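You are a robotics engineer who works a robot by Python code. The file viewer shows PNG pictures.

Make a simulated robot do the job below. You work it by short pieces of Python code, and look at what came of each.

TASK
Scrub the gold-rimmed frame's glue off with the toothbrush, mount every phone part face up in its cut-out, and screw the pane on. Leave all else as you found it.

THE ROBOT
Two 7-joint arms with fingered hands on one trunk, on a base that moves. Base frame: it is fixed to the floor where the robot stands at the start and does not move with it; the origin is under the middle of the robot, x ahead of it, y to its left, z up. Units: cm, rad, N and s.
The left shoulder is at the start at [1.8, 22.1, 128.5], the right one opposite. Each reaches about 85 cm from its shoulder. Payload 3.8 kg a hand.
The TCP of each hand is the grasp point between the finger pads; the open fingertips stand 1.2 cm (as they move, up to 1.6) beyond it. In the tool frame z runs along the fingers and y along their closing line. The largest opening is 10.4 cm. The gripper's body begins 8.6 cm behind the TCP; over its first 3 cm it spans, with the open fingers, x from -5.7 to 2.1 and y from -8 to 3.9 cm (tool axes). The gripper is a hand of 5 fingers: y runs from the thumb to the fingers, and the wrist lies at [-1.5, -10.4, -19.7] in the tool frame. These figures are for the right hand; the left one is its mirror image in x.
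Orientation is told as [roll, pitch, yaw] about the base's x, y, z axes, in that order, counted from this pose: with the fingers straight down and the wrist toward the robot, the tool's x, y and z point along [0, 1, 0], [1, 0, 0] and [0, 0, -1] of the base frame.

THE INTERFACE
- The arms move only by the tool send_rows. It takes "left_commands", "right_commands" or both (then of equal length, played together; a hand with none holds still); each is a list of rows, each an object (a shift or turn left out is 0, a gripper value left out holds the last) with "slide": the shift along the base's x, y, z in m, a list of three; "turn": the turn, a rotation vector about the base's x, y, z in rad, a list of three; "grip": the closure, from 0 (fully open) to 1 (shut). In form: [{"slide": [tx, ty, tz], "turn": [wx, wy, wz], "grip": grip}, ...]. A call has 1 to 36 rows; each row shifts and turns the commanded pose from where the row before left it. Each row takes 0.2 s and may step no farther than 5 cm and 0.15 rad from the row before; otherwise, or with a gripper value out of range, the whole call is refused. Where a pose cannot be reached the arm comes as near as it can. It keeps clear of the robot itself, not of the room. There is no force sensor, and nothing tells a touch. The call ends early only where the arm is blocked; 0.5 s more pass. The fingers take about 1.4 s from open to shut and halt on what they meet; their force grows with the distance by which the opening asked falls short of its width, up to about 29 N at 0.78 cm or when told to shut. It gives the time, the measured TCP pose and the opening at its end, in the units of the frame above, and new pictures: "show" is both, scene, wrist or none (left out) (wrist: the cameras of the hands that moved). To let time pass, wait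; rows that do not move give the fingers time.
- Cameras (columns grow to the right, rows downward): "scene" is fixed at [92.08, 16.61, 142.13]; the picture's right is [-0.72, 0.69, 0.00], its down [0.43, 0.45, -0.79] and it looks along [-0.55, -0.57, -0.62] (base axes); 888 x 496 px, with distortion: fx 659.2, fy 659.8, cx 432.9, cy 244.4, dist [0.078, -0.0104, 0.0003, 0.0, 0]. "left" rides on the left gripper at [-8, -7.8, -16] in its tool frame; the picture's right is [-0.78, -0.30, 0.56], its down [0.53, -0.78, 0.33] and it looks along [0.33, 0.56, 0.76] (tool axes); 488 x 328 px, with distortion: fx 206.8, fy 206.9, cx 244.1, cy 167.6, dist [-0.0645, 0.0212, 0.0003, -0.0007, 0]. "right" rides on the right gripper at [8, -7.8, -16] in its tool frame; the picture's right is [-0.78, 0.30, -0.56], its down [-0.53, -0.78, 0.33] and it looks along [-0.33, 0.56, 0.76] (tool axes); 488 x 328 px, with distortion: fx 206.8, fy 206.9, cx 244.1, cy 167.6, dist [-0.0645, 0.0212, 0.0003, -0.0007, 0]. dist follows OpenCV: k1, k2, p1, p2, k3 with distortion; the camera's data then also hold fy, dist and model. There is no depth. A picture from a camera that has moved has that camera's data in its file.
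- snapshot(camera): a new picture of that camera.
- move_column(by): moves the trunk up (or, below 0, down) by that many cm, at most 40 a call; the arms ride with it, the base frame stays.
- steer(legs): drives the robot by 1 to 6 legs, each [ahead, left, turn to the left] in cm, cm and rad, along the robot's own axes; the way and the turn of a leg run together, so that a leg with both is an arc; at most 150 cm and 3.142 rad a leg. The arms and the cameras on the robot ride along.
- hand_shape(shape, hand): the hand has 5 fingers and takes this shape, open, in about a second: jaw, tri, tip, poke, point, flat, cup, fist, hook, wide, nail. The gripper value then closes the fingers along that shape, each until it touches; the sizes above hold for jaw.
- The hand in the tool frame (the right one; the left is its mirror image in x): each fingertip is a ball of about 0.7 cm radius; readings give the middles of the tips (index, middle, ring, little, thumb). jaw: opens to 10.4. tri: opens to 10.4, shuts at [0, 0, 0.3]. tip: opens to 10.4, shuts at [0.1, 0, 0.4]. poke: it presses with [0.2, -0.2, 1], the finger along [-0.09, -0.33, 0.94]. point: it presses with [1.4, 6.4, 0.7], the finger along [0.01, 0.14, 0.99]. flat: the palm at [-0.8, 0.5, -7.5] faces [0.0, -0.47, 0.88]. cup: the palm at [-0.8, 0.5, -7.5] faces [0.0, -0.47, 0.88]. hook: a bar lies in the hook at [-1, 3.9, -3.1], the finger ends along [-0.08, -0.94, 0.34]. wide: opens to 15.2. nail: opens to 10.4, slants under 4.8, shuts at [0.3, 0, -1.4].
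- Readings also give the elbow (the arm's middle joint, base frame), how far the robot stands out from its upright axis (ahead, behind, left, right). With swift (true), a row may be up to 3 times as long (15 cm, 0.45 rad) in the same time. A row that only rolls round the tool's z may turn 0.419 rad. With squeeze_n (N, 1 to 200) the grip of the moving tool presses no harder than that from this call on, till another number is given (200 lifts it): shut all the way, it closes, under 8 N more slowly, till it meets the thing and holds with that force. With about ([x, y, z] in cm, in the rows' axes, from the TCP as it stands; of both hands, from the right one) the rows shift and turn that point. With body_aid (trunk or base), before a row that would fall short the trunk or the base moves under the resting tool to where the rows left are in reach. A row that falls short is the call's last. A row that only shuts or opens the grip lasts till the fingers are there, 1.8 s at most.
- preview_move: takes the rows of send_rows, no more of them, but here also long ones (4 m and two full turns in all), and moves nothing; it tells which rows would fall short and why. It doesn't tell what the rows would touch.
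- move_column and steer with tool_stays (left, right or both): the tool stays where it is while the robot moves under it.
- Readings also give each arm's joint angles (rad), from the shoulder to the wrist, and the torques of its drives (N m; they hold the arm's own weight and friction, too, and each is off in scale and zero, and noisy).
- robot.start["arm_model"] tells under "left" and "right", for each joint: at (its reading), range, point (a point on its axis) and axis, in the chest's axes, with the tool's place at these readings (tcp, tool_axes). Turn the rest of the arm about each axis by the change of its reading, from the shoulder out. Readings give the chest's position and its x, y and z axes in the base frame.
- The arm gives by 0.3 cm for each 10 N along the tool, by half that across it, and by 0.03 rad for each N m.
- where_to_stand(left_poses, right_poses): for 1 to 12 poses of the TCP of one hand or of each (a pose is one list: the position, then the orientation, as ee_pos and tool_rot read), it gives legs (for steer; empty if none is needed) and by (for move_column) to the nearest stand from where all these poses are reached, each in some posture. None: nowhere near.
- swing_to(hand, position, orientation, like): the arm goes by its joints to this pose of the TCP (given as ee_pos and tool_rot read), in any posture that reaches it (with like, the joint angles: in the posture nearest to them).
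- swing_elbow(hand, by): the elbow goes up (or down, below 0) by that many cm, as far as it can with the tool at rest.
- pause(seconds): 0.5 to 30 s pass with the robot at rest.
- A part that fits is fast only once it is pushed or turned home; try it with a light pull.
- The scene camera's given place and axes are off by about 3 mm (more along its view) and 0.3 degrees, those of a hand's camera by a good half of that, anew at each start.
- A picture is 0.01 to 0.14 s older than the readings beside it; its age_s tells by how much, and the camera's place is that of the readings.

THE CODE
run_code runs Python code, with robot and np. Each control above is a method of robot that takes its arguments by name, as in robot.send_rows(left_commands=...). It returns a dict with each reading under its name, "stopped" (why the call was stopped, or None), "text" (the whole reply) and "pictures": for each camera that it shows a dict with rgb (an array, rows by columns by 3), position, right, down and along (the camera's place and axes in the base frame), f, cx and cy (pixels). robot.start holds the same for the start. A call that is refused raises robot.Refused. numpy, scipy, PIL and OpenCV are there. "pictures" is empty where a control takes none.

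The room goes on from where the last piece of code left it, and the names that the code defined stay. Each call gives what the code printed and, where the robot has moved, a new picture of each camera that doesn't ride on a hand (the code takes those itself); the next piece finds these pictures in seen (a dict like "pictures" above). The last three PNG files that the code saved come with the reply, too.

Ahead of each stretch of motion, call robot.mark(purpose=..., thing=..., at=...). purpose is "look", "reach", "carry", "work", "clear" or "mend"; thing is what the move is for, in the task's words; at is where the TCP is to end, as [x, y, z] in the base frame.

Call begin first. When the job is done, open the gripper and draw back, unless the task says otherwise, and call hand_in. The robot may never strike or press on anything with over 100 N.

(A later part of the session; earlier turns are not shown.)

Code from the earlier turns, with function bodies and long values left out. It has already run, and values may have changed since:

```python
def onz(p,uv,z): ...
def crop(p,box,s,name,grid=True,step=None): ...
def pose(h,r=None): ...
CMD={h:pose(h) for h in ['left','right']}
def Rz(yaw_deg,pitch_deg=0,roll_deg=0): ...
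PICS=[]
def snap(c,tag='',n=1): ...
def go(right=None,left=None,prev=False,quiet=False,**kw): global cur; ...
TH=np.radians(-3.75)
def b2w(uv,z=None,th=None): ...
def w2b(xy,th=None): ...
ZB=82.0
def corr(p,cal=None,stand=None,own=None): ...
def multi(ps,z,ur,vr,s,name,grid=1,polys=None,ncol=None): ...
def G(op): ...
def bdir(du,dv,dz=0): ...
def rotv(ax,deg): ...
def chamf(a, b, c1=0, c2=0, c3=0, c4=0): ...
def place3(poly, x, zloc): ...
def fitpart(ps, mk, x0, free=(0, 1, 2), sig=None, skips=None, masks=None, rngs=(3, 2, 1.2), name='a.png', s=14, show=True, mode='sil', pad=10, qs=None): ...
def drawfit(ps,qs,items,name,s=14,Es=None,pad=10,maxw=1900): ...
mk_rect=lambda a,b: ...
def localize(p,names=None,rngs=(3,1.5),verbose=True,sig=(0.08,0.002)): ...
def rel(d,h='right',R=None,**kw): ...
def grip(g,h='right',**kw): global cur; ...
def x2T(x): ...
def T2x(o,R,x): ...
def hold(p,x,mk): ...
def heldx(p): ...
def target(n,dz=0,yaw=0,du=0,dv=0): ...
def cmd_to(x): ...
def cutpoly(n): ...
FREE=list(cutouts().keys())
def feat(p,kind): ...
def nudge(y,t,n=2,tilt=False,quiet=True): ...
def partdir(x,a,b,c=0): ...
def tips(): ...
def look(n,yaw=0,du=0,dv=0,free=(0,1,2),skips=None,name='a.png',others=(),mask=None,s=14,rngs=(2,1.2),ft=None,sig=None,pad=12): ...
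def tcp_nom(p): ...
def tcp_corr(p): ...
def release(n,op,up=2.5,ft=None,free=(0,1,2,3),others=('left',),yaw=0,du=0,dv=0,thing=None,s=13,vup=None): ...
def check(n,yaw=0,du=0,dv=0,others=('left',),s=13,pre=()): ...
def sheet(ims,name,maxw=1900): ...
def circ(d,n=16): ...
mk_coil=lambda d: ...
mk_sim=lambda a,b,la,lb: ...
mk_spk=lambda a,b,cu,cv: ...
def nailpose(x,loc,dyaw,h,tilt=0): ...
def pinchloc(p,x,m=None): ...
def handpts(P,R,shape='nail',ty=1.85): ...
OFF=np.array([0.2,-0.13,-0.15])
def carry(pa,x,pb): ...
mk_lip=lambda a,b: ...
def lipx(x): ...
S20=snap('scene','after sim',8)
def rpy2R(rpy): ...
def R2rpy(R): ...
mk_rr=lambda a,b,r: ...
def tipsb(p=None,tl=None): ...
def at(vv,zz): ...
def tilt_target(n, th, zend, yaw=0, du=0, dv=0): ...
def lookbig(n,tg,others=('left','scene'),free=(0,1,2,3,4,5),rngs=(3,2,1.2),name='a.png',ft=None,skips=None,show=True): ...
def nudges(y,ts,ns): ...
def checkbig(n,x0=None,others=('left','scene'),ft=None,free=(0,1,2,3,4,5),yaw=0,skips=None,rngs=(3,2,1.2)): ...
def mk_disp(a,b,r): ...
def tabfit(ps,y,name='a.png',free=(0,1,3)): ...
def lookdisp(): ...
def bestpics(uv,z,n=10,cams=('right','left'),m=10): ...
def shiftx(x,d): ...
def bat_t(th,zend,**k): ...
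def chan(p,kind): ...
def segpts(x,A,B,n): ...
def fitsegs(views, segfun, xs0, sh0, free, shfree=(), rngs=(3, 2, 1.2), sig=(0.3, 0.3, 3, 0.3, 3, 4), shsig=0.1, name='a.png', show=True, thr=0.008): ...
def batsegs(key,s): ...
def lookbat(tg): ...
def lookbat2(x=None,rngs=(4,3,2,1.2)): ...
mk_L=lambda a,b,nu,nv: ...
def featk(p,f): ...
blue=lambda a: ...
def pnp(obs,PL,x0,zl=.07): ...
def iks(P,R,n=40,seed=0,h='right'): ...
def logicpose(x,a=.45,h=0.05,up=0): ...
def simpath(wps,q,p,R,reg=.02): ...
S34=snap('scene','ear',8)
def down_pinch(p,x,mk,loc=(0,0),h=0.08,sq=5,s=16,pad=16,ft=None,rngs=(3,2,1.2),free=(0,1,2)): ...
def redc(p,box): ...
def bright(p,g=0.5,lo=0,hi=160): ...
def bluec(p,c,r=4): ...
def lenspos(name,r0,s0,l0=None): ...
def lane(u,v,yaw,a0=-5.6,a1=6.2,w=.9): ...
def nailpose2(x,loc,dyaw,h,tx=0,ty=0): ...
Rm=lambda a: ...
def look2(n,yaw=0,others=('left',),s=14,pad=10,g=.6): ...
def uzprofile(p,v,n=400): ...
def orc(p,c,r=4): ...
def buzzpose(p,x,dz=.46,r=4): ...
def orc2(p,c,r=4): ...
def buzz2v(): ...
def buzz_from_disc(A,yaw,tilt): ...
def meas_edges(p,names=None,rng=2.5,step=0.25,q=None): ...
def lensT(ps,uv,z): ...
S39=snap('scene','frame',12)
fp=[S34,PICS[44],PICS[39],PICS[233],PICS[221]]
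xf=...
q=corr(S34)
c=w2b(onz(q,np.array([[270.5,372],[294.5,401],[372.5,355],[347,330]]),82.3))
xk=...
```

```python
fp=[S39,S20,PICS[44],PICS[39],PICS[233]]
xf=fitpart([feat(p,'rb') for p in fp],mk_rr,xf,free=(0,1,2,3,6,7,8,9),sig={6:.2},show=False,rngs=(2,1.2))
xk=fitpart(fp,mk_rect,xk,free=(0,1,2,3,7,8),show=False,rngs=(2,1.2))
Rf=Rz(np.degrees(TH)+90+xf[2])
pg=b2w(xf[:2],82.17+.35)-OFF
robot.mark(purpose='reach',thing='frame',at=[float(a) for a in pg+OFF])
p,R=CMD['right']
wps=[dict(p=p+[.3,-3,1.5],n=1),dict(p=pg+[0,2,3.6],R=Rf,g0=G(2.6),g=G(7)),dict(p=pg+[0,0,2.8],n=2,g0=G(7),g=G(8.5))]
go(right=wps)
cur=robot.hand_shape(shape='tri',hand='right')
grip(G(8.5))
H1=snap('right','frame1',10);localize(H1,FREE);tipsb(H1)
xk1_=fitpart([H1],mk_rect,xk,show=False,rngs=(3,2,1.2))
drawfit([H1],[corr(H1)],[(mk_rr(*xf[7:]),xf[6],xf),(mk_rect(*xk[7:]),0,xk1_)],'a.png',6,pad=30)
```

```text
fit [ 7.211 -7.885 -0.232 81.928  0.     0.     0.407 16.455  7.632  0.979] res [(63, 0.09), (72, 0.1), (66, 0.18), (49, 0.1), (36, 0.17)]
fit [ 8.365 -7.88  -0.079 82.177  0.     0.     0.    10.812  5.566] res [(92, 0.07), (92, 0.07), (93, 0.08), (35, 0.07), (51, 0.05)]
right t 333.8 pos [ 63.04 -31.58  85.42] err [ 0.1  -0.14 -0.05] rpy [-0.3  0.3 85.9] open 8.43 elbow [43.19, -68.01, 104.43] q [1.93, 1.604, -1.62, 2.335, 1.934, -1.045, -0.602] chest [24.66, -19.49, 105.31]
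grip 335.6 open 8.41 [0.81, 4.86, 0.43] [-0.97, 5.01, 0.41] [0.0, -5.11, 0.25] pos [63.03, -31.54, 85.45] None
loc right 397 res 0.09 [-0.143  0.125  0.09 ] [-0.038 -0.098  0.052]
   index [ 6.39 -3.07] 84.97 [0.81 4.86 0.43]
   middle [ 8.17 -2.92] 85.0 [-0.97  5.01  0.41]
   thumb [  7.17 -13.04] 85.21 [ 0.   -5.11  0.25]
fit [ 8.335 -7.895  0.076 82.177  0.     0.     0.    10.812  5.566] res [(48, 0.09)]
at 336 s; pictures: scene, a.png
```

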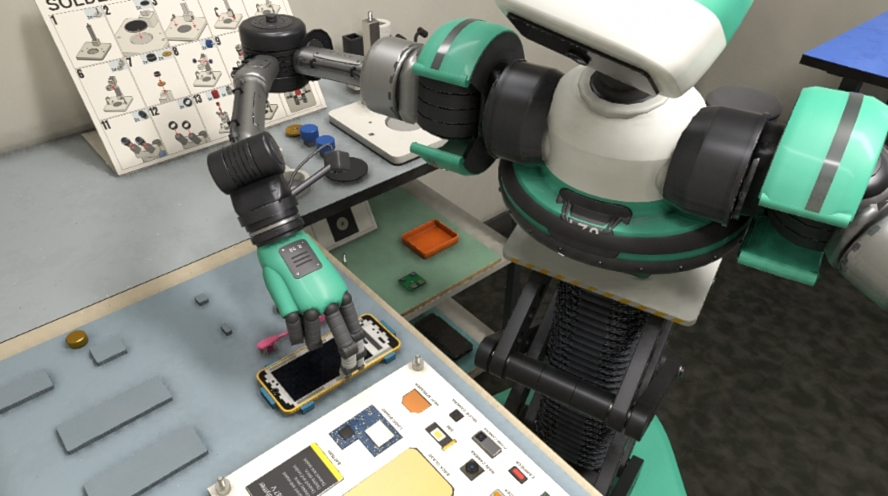

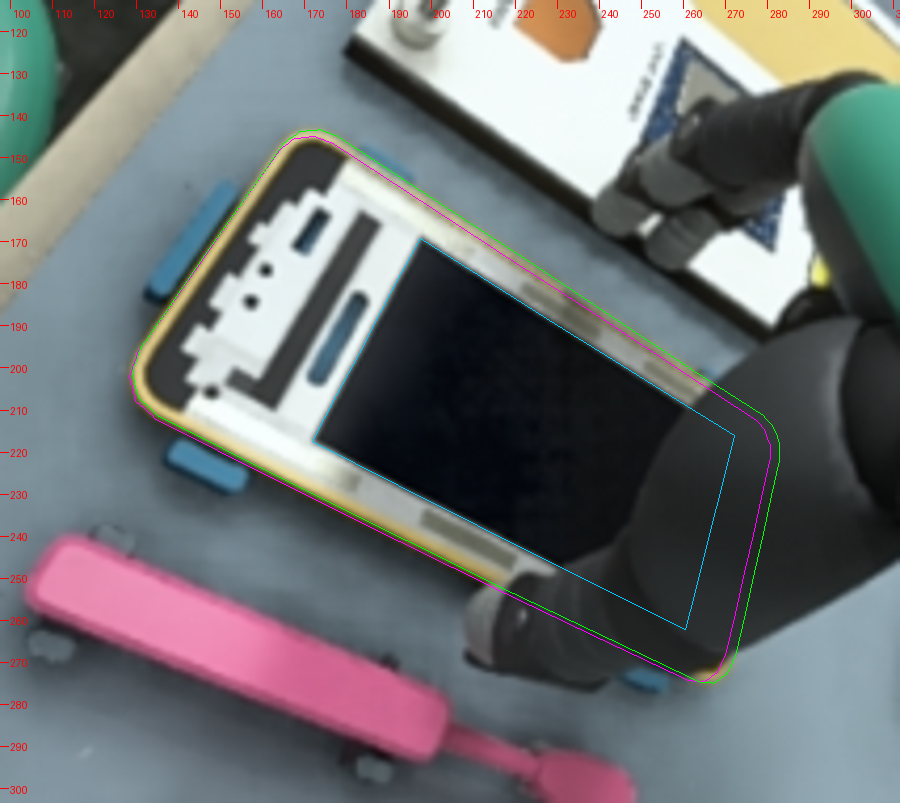

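```python
print([(i,p['cam'],p['tag']) for i,p in enumerate(PICS[:20])])
sc0=[p for p in PICS[:12] if p['cam']=='scene'][0]
multi([sc0,PICS[7],PICS[11],S39,PICS[39],PICS[44],H1],82.18,(-2,16.5),(-12.3,-3.5),30,'a.png',grid=100,ncol=7)
```

```text
[(0, 'scene', 'start'), (1, 'left', 'start'), (2, 'right', 'start'), (3, 'scene', 'col'), (4, 'left', 'col'), (5, 'right', 'col'), (6, 'left', 'stand'), (7, 'right', 'stand'), (8, 'scene', 'stand'), (9, 'right', 'prebrush'), (10, 'scene', 'prebrush'), (11, 'right', 'brushgrip'), (12, 'scene', 'brushgrip'), (13, 'scene', 'brushhover'), (14, 'left', 'brushhover'), (15, 'right', 'brushhover'), (16, 'scene', 'scrub1'), (17, 'left', 'scrub1'), (18, 'right', 'scrub1'), (19, 'scene', 'scrub2')]
at 336 s; pictures: a.png
```

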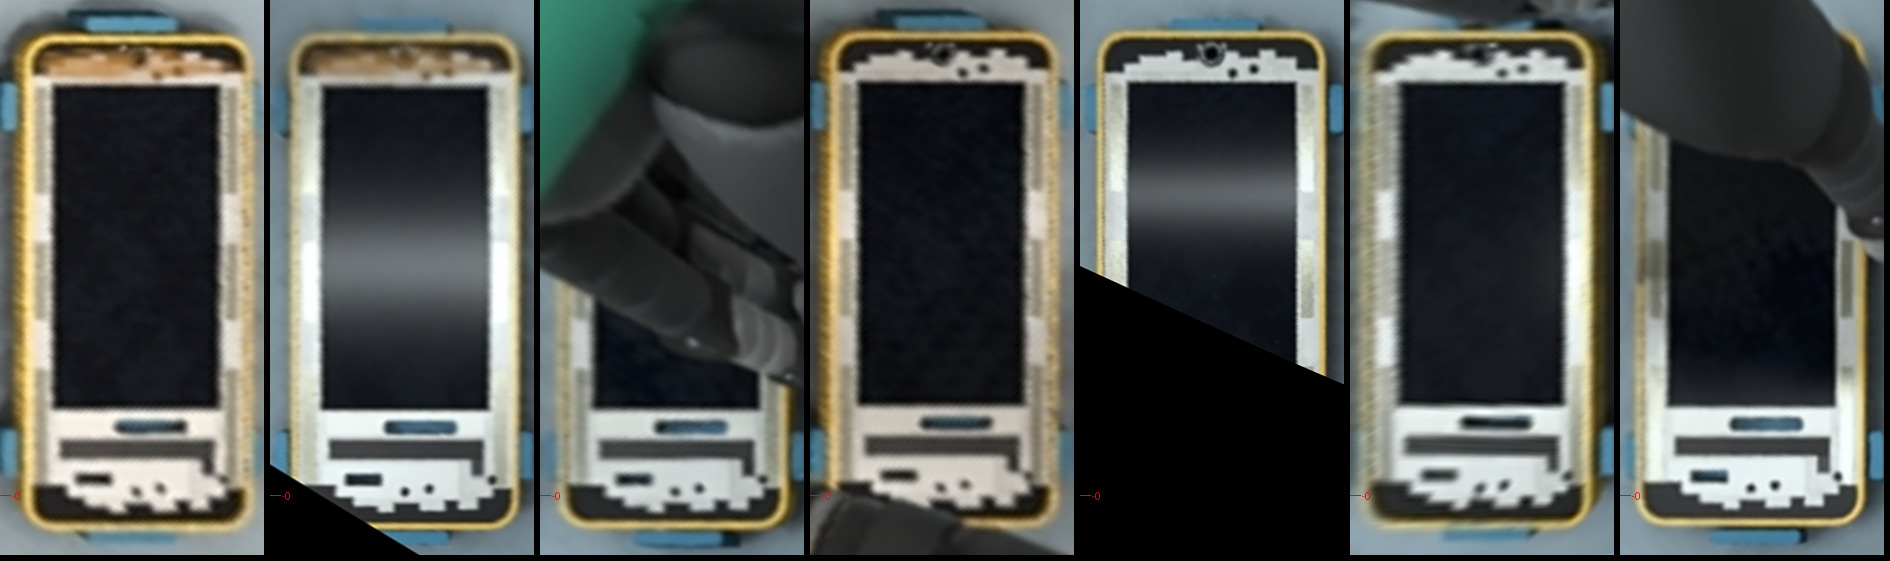

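```python
xf0=np.array([7.2,-7.89,0.0,81.89,0,0,.43,16.42,7.53,1.0])
tp=tipsb(H1);mid=(tp[0]+tp[1])/4+tp[4]/2
dz=(tp[4][2]-(tp[0][2]+tp[1][2])/2);ang=np.degrees(dz/10)
p,R=CMD['right'];dR=rotv(R[:,0],-ang*0.85)
goal=b2w([7.22,-7.93],82.15)
p1=goal+dR@(p+OFF-mid)-OFF
go(right=[dict(p=p1+[0,0,1.2],R=dR@R,n=2),dict(p=p1,n=3)])
H2=snap('right','frame2',8);localize(H2,FREE);tipsb(H2)
```

```text
index [ 6.39 -3.07] 84.97 [0.81 4.86 0.43]
   middle [ 8.17 -2.92] 85.0 [-0.97  5.01  0.41]
   thumb [  7.17 -13.04] 85.21 [ 0.   -5.11  0.25]
right t 336.9 pos [ 63.12 -31.48  82.44] err [ 0.18 -0.12 -0.09] rpy [-0.2 -0.6 85.9] open 8.4 elbow [42.84, -67.73, 103.87] q [1.866, 1.606, -1.663, 2.33, 1.894, -0.963, -0.646] chest [24.67, -19.48, 105.31]
loc right 382 res 0.08 [-0.068  0.055  0.045] [ 0.007 -0.113 -0.01 ]
   index [ 6.42 -2.99] 82.18 [0.81 4.86 0.43]
   middle [ 8.2  -2.85] 82.21 [-0.97  5.01  0.41]
   thumb [  7.19 -12.97] 82.28 [ 0.   -5.11  0.25]
at 337 s; pictures: scene
```

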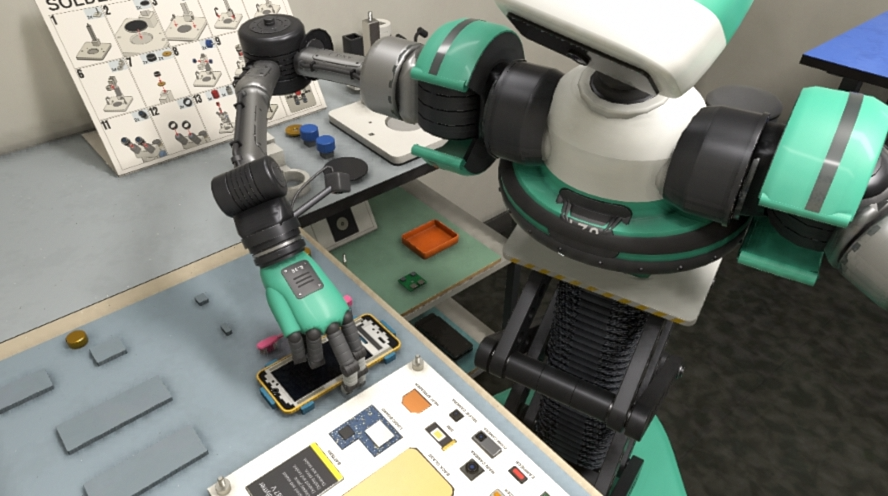

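```python
rel([0,0,-.11],n=1,quiet=True)
grip(1,squeeze_n=8)
H3=snap('right','frame gripped',10);localize(H3,FREE);tipsb(H3)
S40=snap('scene','frame gripped',8)
PAN=np.array([1.15,0.0,0.287])
def panelx(x):
    y=np.array([0,0,x[2],0,x[4],x[5],1e-4,10.812,5.566]);o,R=x2T(x);c=o+R@PAN;y[:2]=w2b(c);y[3]=c[2];return y
def framex(y):
    x=xf0.copy();x[[2,4,5]]=y[[2,4,5]];o,R=x2T(y);c=o-R@PAN;x[:2]=w2b(c);x[3]=c[2];return x
def fitframe(ps,x,free=(0,1,2),rngs=(3,2,1.2),show=True,sig=None,s=6):
    y=fitpart(ps,mk_rect,panelx(x),free=free,rngs=rngs,show=False,sig=sig);x=framex(y);print('frame',np.round(x[:6],3))
    if show: drawfit(ps,[corr(p) for p in ps],[(mk_rr(*x[7:]),x[6],x),(mk_rect(*y[7:]),0,y)],'a.png',s,pad=14,maxw=1850)
    return x
xf1=fitframe([H3,S40],xf0)
```

```text
grip 338.5 open 7.25 [0.92, 4.24, 0.45] [-0.89, 4.25, 0.41] [-0.02, -4.32, 0.3] pos [63.2, -31.49, 82.25] None
loc right 376 res 0.08 [-0.062  0.018 -0.11 ] [-0.049 -0.128  0.085]
   index [ 6.31 -3.58] 81.94 [0.92 4.24 0.45]
   middle [ 8.12 -3.58] 81.99 [-0.89  4.25  0.41]
   thumb [  7.22 -12.15] 82.02 [-0.02 -4.32  0.3 ]
fit [ 8.328 -7.922  0.206 82.177  0.     0.     0.    10.812  5.566] res [(46, 0.09), (57, 0.12)]
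frame [ 7.178 -7.926  0.206 81.89   0.     0.   ]
at 338 s; pictures: scene, a.png
```

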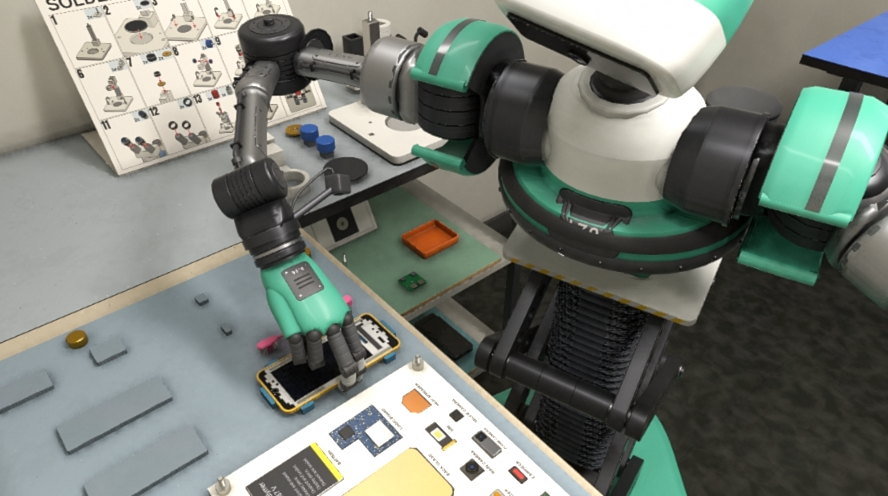

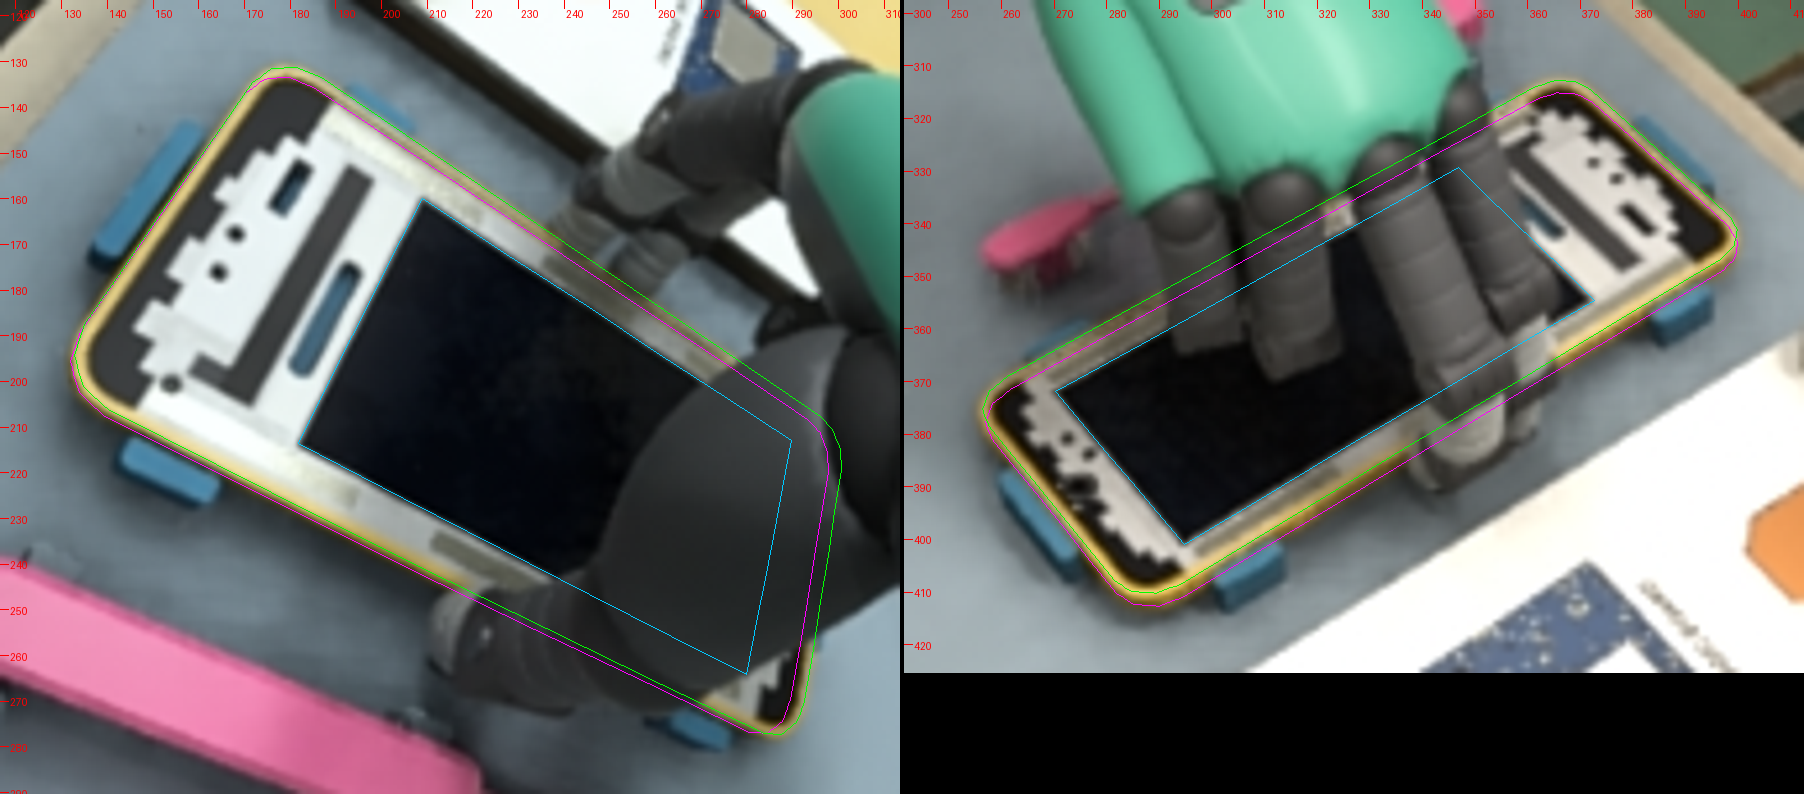

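```python
hold(H3,xf1,mk_rr)
pt,Rt=cmd_to(target('frame',0,0))
robot.mark(purpose='carry',thing='frame',at=[float(a) for a in pt+OFF])
p,R=CMD['right']
go(right=[dict(p=p+[0,0,.5],n=1),dict(p=p+[0,0,1.3],n=1),dict(p=p+[0,0,2.2],n=1)])
H4=snap('right','frame lifted',10);localize(H4,FREE);tipsb(H4);S41=snap('scene','frame lifted',8)
x=heldx(H4);print(x[:6])
xf2=fitframe([H4,S41],x,free=(0,1,2,3,4,5))
```

```text
in tool [ 0.038 -0.101  0.464]
right t 339.7 pos [ 63.08 -31.49  84.51] err [ 0.14 -0.13 -0.11] rpy [-0.2 -0.6 85.9] open 7.15 elbow [42.71, -67.99, 104.01] q [1.89, 1.607, -1.618, 2.335, 1.929, -1.012, -0.623] chest [24.67, -19.48, 105.31]
loc right 393 res 0.09 [ 0.031  0.027 -0.11 ] [-0.011 -0.09  -0.021]
   index [ 6.37 -3.6 ] 84.15 [0.8  4.19 0.39]
   middle [ 8.06 -3.55] 84.14 [-0.89  4.25  0.41]
   thumb [  7.16 -12.12] 84.16 [-0.02 -4.32  0.3 ]
[ 7.121 -7.896  0.196 84.039  0.004  0.025]
fit [ 8.273 -7.883  0.043 84.254  1.199  0.932  0.    10.812  5.566] res [(54, 0.1), (64, 0.12)]
frame [ 7.119 -7.878  0.043 83.985  1.199  0.932]
at 340 s; pictures: scene, a.png
```

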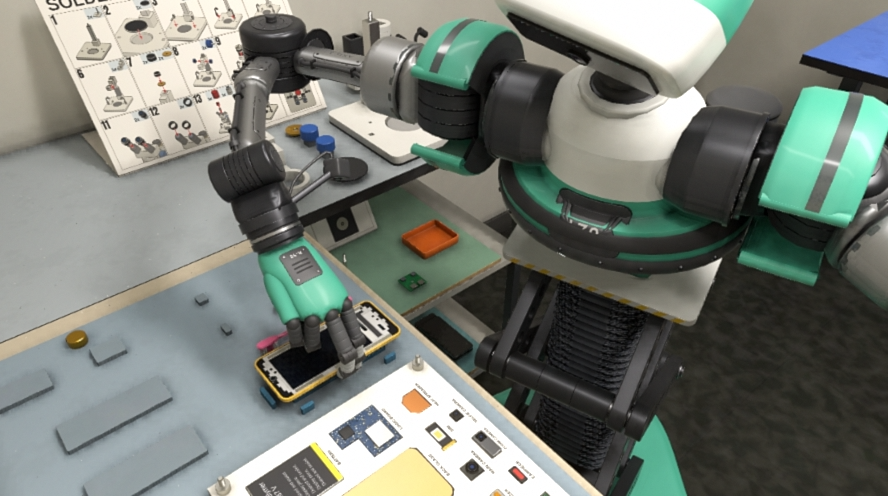

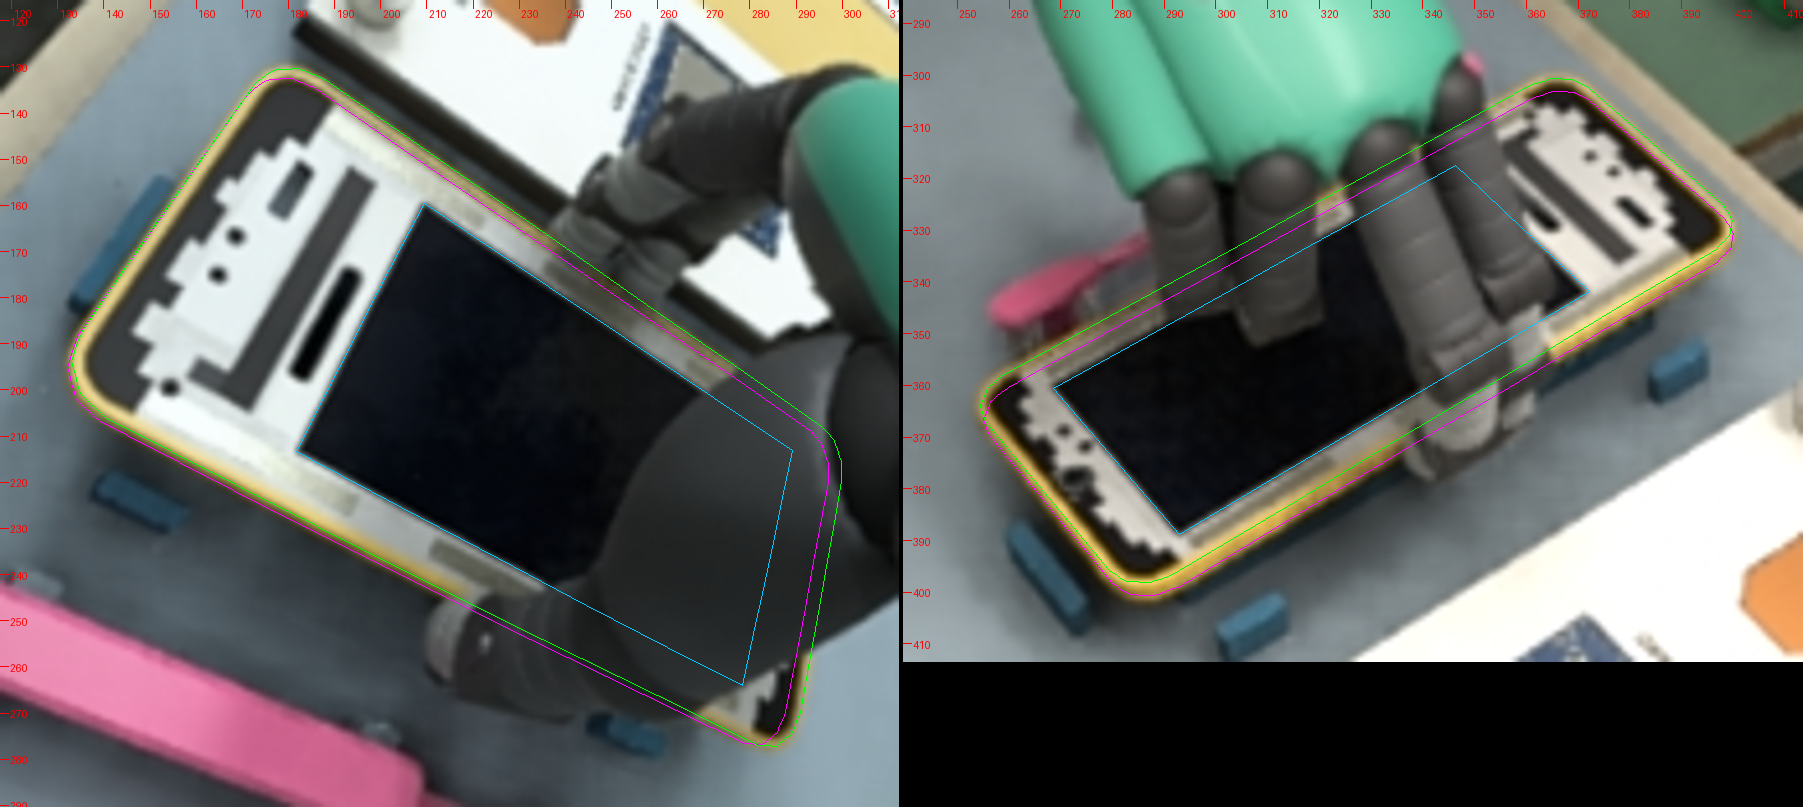

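```python
y=xf2.copy();y[4]=.5;y[5]=.7
hold(H4,y,mk_rr)
t1=y.copy();t1[:6]=[10.5,-6,0,85.3,0,0]
t2=tilt_target('frame',-4,2.0,0,-.5,-3)
t3=tilt_target('frame',-6.2,1.1);t4=tilt_target('frame',-6.2,0.55)
wps=[]
for t,kw in ((t1,dict(n=2)),(t2,dict(v=3.0)),(t3,dict(n=2)),(t4,dict(n=2))):
    pp,RR=cmd_to(t);wps.append(dict(p=pp,R=RR,**kw))
r=go(right=wps,prev=True)
def lookframe(tg,free=(0,1,2,3,5),rngs=(3,2,1.2)):
    a=snap('right','frame look',10);localize(a,[]);b=snap('left','frame look',10);localize(b,[])
    x=heldx(a);print('carried',np.round(x[:6],3));tipsb(a)
    y=fitframe([a,b],x,free=free,rngs=rngs,sig={0:.2,1:.2,2:2,3:.2},show=False)
    C=place3(mk_rect(y[7],y[8]),y,0)[0];Ct=place3(mk_rect(y[7],y[8]),tg,0)[0]
    print('corner error (u,v)',np.round(w2b(C)-w2b(Ct),2).tolist(),'height',np.round(C[:,2]-ZB,2))
    drawfit([a,b],[corr(a),corr(b)],[(mk_rr(*y[7:]),y[6],y),(mk_rect(10.812,5.566),0,panelx(y)),(chamf(16.55,7.66),0,target('frame'))],'a.png',8,pad=10,maxw=1850)
    return [a,b],y
if 'every row' in r['text']:
    go(right=wps)
    ps,y=lookframe(t4)
```

```text
in tool [ 0.04  -0.084  0.517]
preview 14 every row is in reach
right fingertips at the last pose, as now bent (base frame): [[72.3, 0.0, 83.9], [73.9, -0.2, 84.1], [74.3, -5.0, 91.1], [75.4, -5.0, 91.8], [72.4, -8.7, 84.1]]
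right t 343.0 pos [72.72 -4.28 84.39] err [ 0.21 -0.18 -0.13] rpy [-7.4  0.2 86.1] open 7.13 elbow [62.27, -46.23, 106.9] q [1.958, 0.569, -1.714, 1.724, 1.602, -0.826, -0.126] chest [24.66, -19.55, 105.35]
loc right 244 res 0.11 [-0.095 -0.017 -0.007] [ 0.112 -0.06   0.023]
loc left 479 res 0.11 [0.001 0.076 0.17 ] [ 0.024 -0.017  0.111]
carried [14.783 19.935  0.372 83.849 -0.11  -6.474]
   index [14.   24.21] 83.87 [0.8  4.19 0.39]
   middle [15.68 24.27] 84.07 [-0.89  4.25  0.41]
   thumb [14.83 15.7 ] 84.08 [-0.02 -4.32  0.3 ]
fit [15.89  19.92   0.655 84.324 -0.11  -6.484  0.    10.812  5.566] res [(49, 0.06), (77, 0.13)]
frame [14.78  19.907  0.655 83.909 -0.11  -6.484]
corner error (u,v) [[-0.03, -0.17], [-0.04, 0.02], [-0.12, 0.02], [-0.11, -0.17]] height [0.58 2.43 2.42 0.56]
at 343 s; pictures: scene, a.png
```

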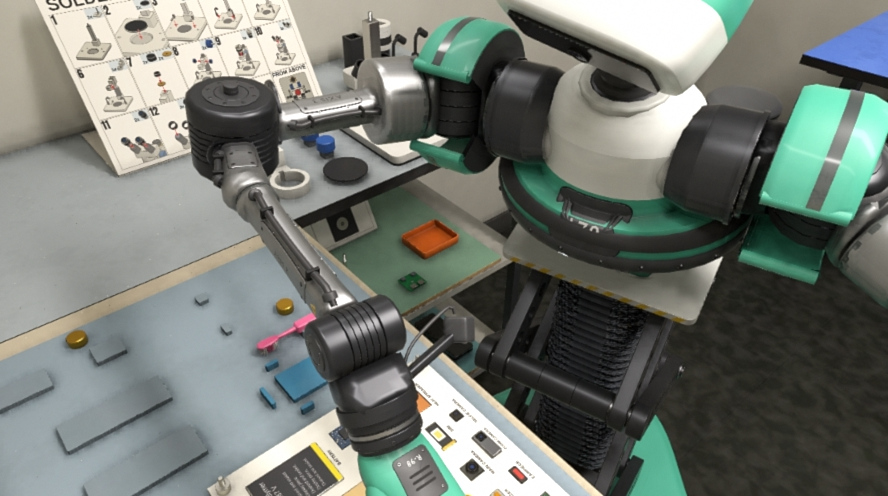

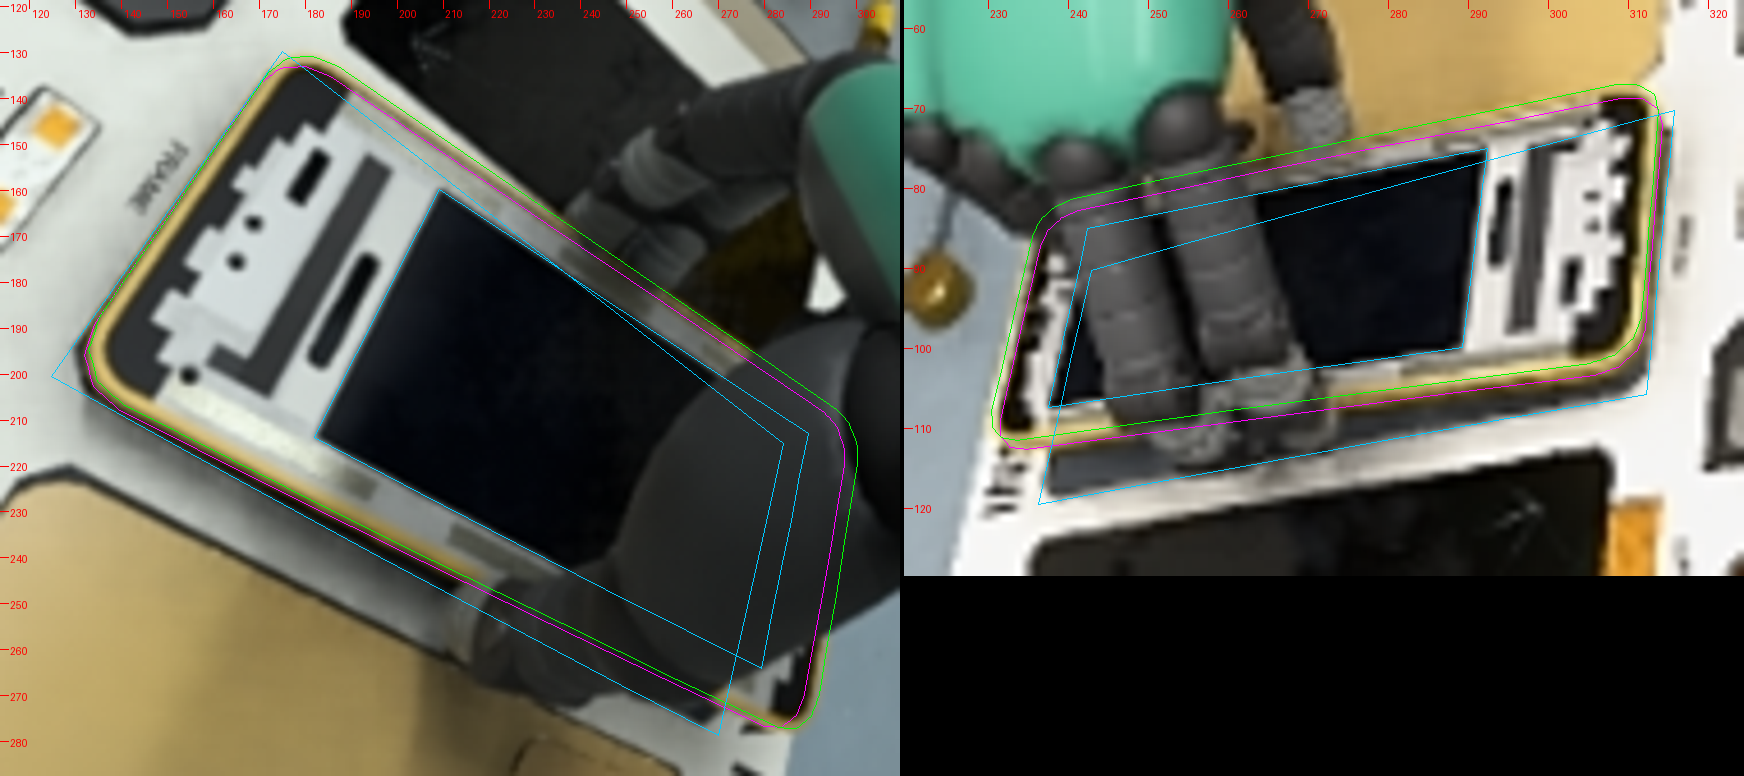

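```python
hold(ps[0],y,mk_rr)
t5=tilt_target('frame',-6.4,0.08,0,0.03,0)
nudge(y,t5,3,tilt=True)
ps,y=lookframe(t5)
```

```text
in tool [ 0.036 -0.112  0.457]
loc right 245 res 0.10 [-0.142  0.009  0.023] [ 0.202 -0.035  0.118]
loc left 480 res 0.13 [0.004 0.074 0.173] [ 0.032 -0.004  0.11 ]
carried [14.874 19.95   0.164 83.489 -0.075 -6.434]
   index [14.13 24.26] 83.45 [0.8  4.19 0.39]
   middle [15.81 24.31] 83.65 [-0.89  4.25  0.41]
   thumb [14.88 15.74] 83.65 [-0.02 -4.32  0.3 ]
fit [15.991 19.957  0.157 83.898 -0.075 -6.533  0.    10.812  5.566] res [(47, 0.07), (78, 0.12)]
frame [14.881 19.954  0.157 83.482 -0.075 -6.533]
corner error (u,v) [[0.01, -0.05], [0.01, -0.0], [-0.01, -0.0], [-0.01, -0.05]] height [0.14 2.01 2.   0.13]
at 344 s; pictures: scene, a.png
```

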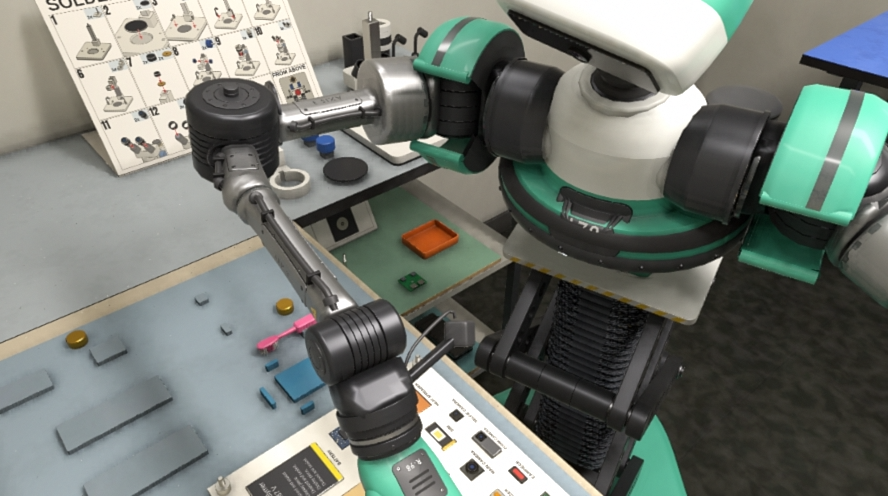

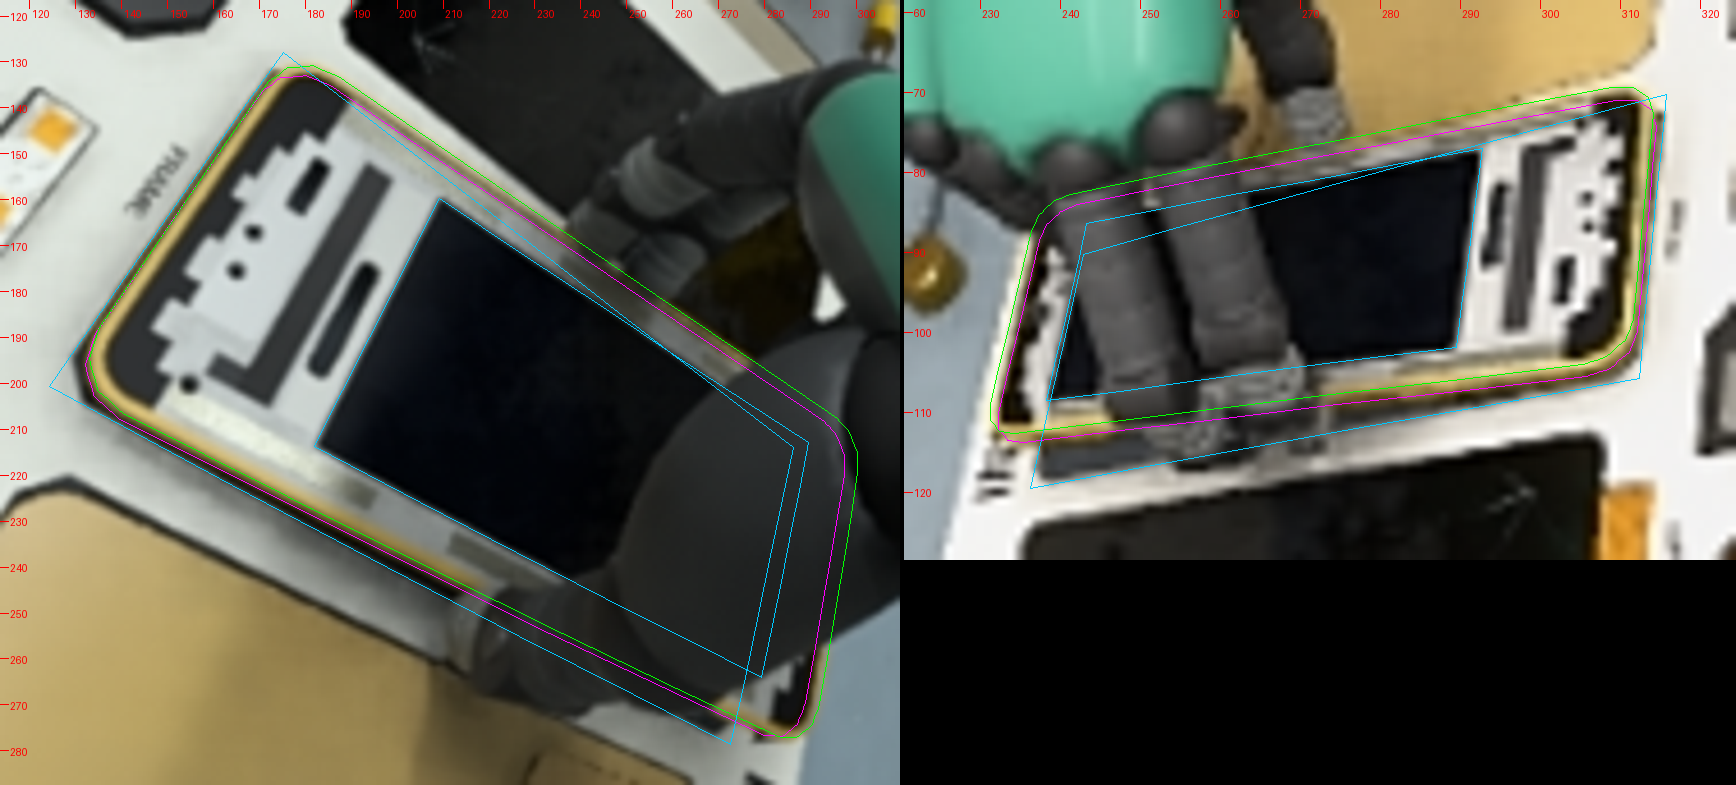

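```python
hold(ps[0],y,mk_rr)
t6=tilt_target('frame',-7.2,-0.19,0,0.02,0)
nudge(y,t6,3,tilt=True)
ps,y=lookframe(t6)
```

```text
in tool [ 0.03  -0.108  0.465]
loc right 245 res 0.11 [-0.019  0.032 -0.037] [0.088 0.343 0.005]
loc left 491 res 0.12 [0.006 0.086 0.171] [ 0.029 -0.007  0.117]
carried [14.908 20.017 -0.358 83.246 -0.043 -6.841]
   index [14.2  24.33] 83.22 [0.8  4.19 0.39]
   middle [15.88 24.36] 83.42 [-0.89  4.25  0.41]
   thumb [14.87 15.8 ] 83.41 [-0.02 -4.32  0.3 ]
fit [16.012 20.002 -0.424 83.666 -0.043 -5.611  0.    10.812  5.566] res [(52, 0.06), (78, 0.15)]
frame [14.896 20.01  -0.424 83.268 -0.043 -5.611]
corner error (u,v) [[-0.02, 0.09], [0.03, -0.03], [0.09, -0.03], [0.04, 0.09]] height [0.05 1.66 1.65 0.05]
at 345 s; pictures: scene, a.png
```

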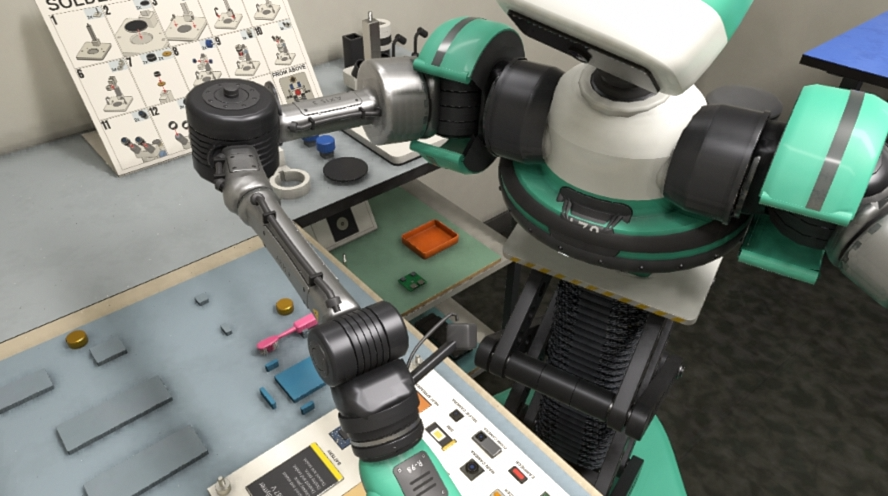

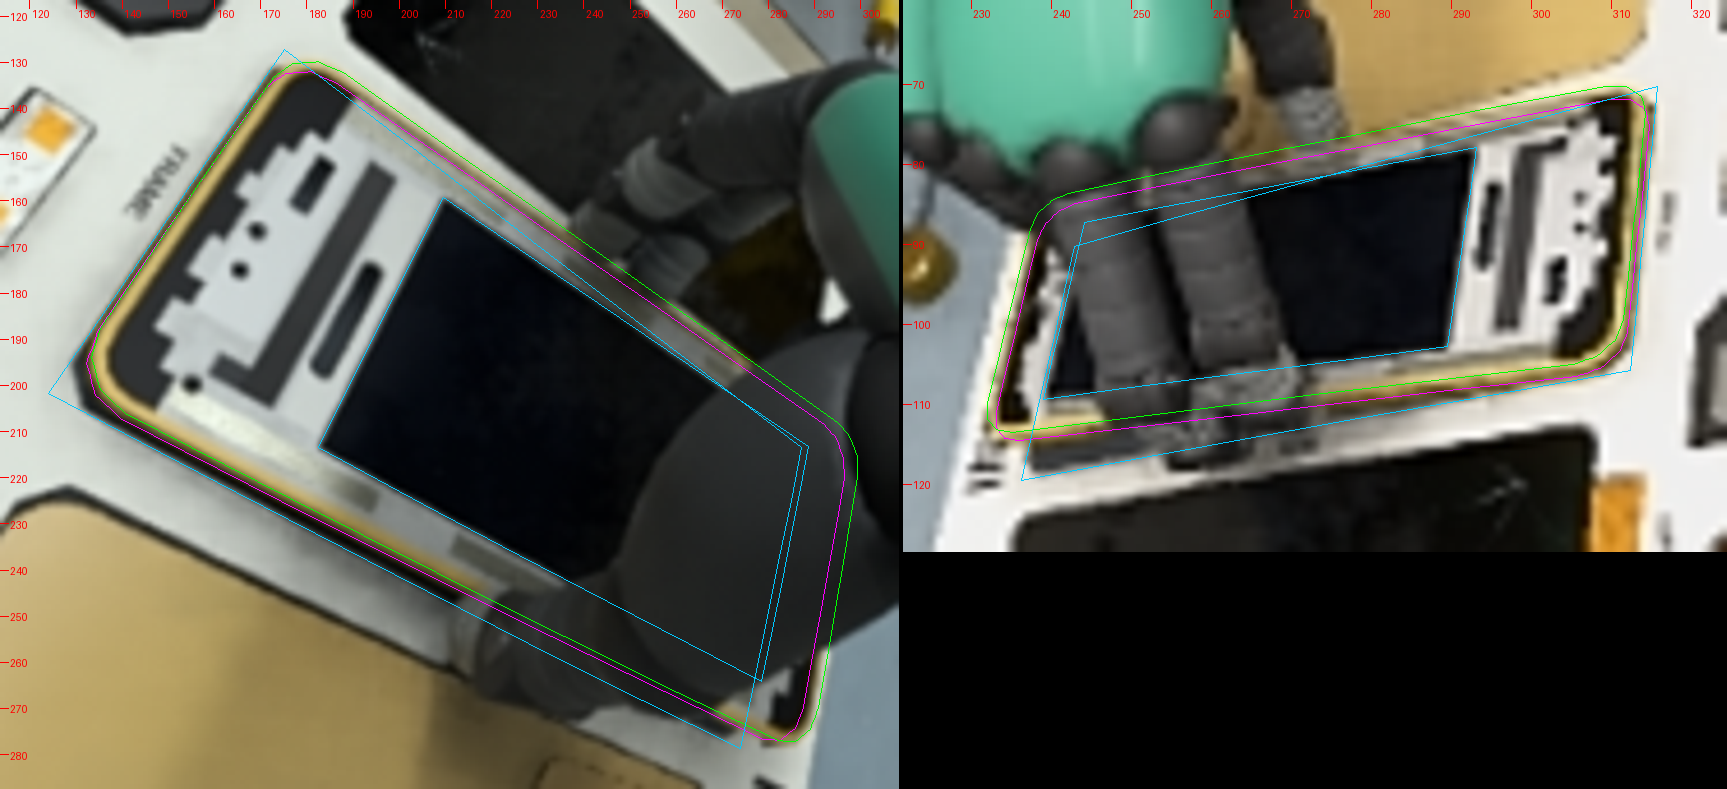

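```python
hold(ps[0],y,mk_rr)
ta=y.copy();ta[:3]=[14.9,19.98,0];ta[3]+=.02
t7=tilt_target('frame',-7.2,-0.18,0,0.04,0)
nudges(y,[ta,t7],[2,3])
ps,y=lookframe(t7)
```

```text
in tool [ 0.039 -0.115  0.441]
loc right 244 res 0.12 [ 0.018  0.072 -0.041] [0.14  0.019 0.044]
loc left 487 res 0.13 [-0.005 -0.036  0.135] [ 0.035 -0.061 -0.055]
carried [14.908 19.965  0.145 83.2    0.105 -7.517]
   index [14.17 24.27] 83.14 [0.8  4.19 0.39]
   middle [15.84 24.32] 83.4 [-0.89  4.25  0.41]
   thumb [14.92 15.76] 83.34 [-0.02 -4.32  0.3 ]
fit [16.016 19.964  0.11  83.641  0.105 -7.164  0.    10.812  5.566] res [(48, 0.04), (82, 0.11)]
frame [14.911 19.962  0.11  83.213  0.105 -7.164]
corner error (u,v) [[0.04, -0.03], [0.04, -0.0], [0.03, -0.0], [0.02, -0.03]] height [-0.23  1.82  1.83 -0.22]
at 346 s; pictures: scene, a.png
```

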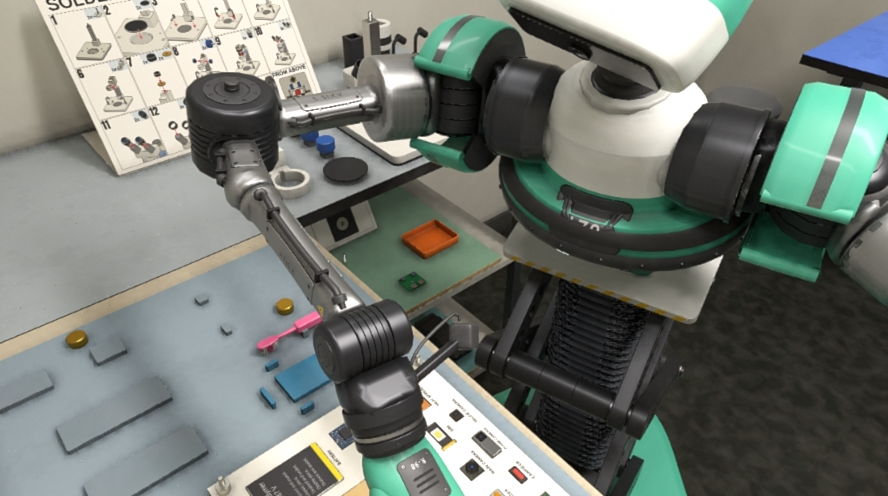

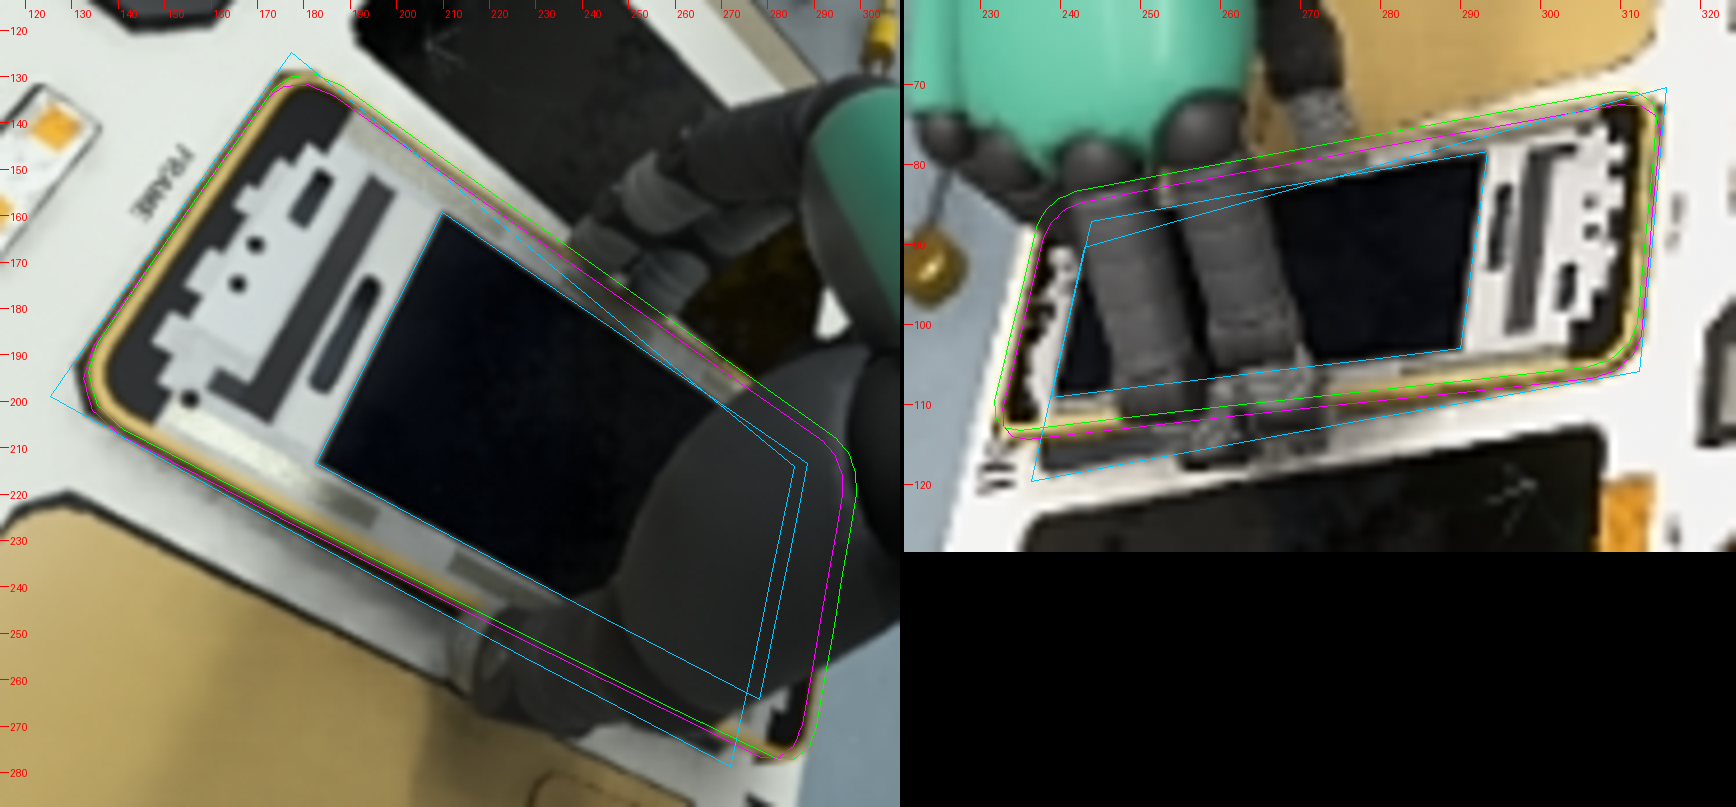

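```python
rel(bdir(-0.08,0.01,0),n=2,quiet=True)
a=snap('right','frame pre',8);localize(a,[]);print(heldx(a)[:6],tilt_target('frame',-7.2,-.2)[:4])
robot.mark(purpose='clear',thing='frame',at=[float(k) for k in pose('right')[0]+[0,0,3]])
grip(G(8.4))
p,R=CMD['right']
go(right=[dict(p=p+[0,0,.8],n=1),dict(p=p+[0,0,3],n=2)],quiet=True)
H8=snap('right','frame done',10);localize(H8,[]);HL8=snap('left','frame done',10);localize(HL8,[])
y=fitframe([H8,HL8],target('frame',-.3),free=(0,1,2,3,4,5),s=8)
C=place3(mk_rect(y[7],y[8]),y,0)[0];print(np.round(w2b(C),2).tolist(),np.round(C[:,2]-ZB,2))
```

```text
loc right 244 res 0.12 [-0.132  0.001 -0.102] [0.155 0.068 0.096]
[14.832 19.968  0.117 83.203  0.136 -7.525] [14.838 19.981  0.    83.242]
grip 348.2 open 8.34 [0.76, 4.88, 0.43] [-0.89, 4.92, 0.41] [0.02, -5.04, 0.24] pos [72.7, -4.28, 83.74] None
loc right 284 res 0.12 [-0.003 -0.064 -0.036] [ 0.239 -0.026  0.044]
loc left 520 res 0.12 [-0.031 -0.04   0.076] [ 0.036 -0.025 -0.047]
fit [15.998 19.946 -0.041 82.481  0.572  0.041  0.    10.812  5.566] res [(62, 0.06), (82, 0.14)]
frame [14.848 19.95  -0.041 82.195  0.572  0.041]
[[6.63, 16.19], [23.05, 16.18], [23.06, 23.71], [6.64, 23.72]] [-0.25 -0.26 -0.19 -0.17]
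at 349 s; pictures: scene, a.png
```

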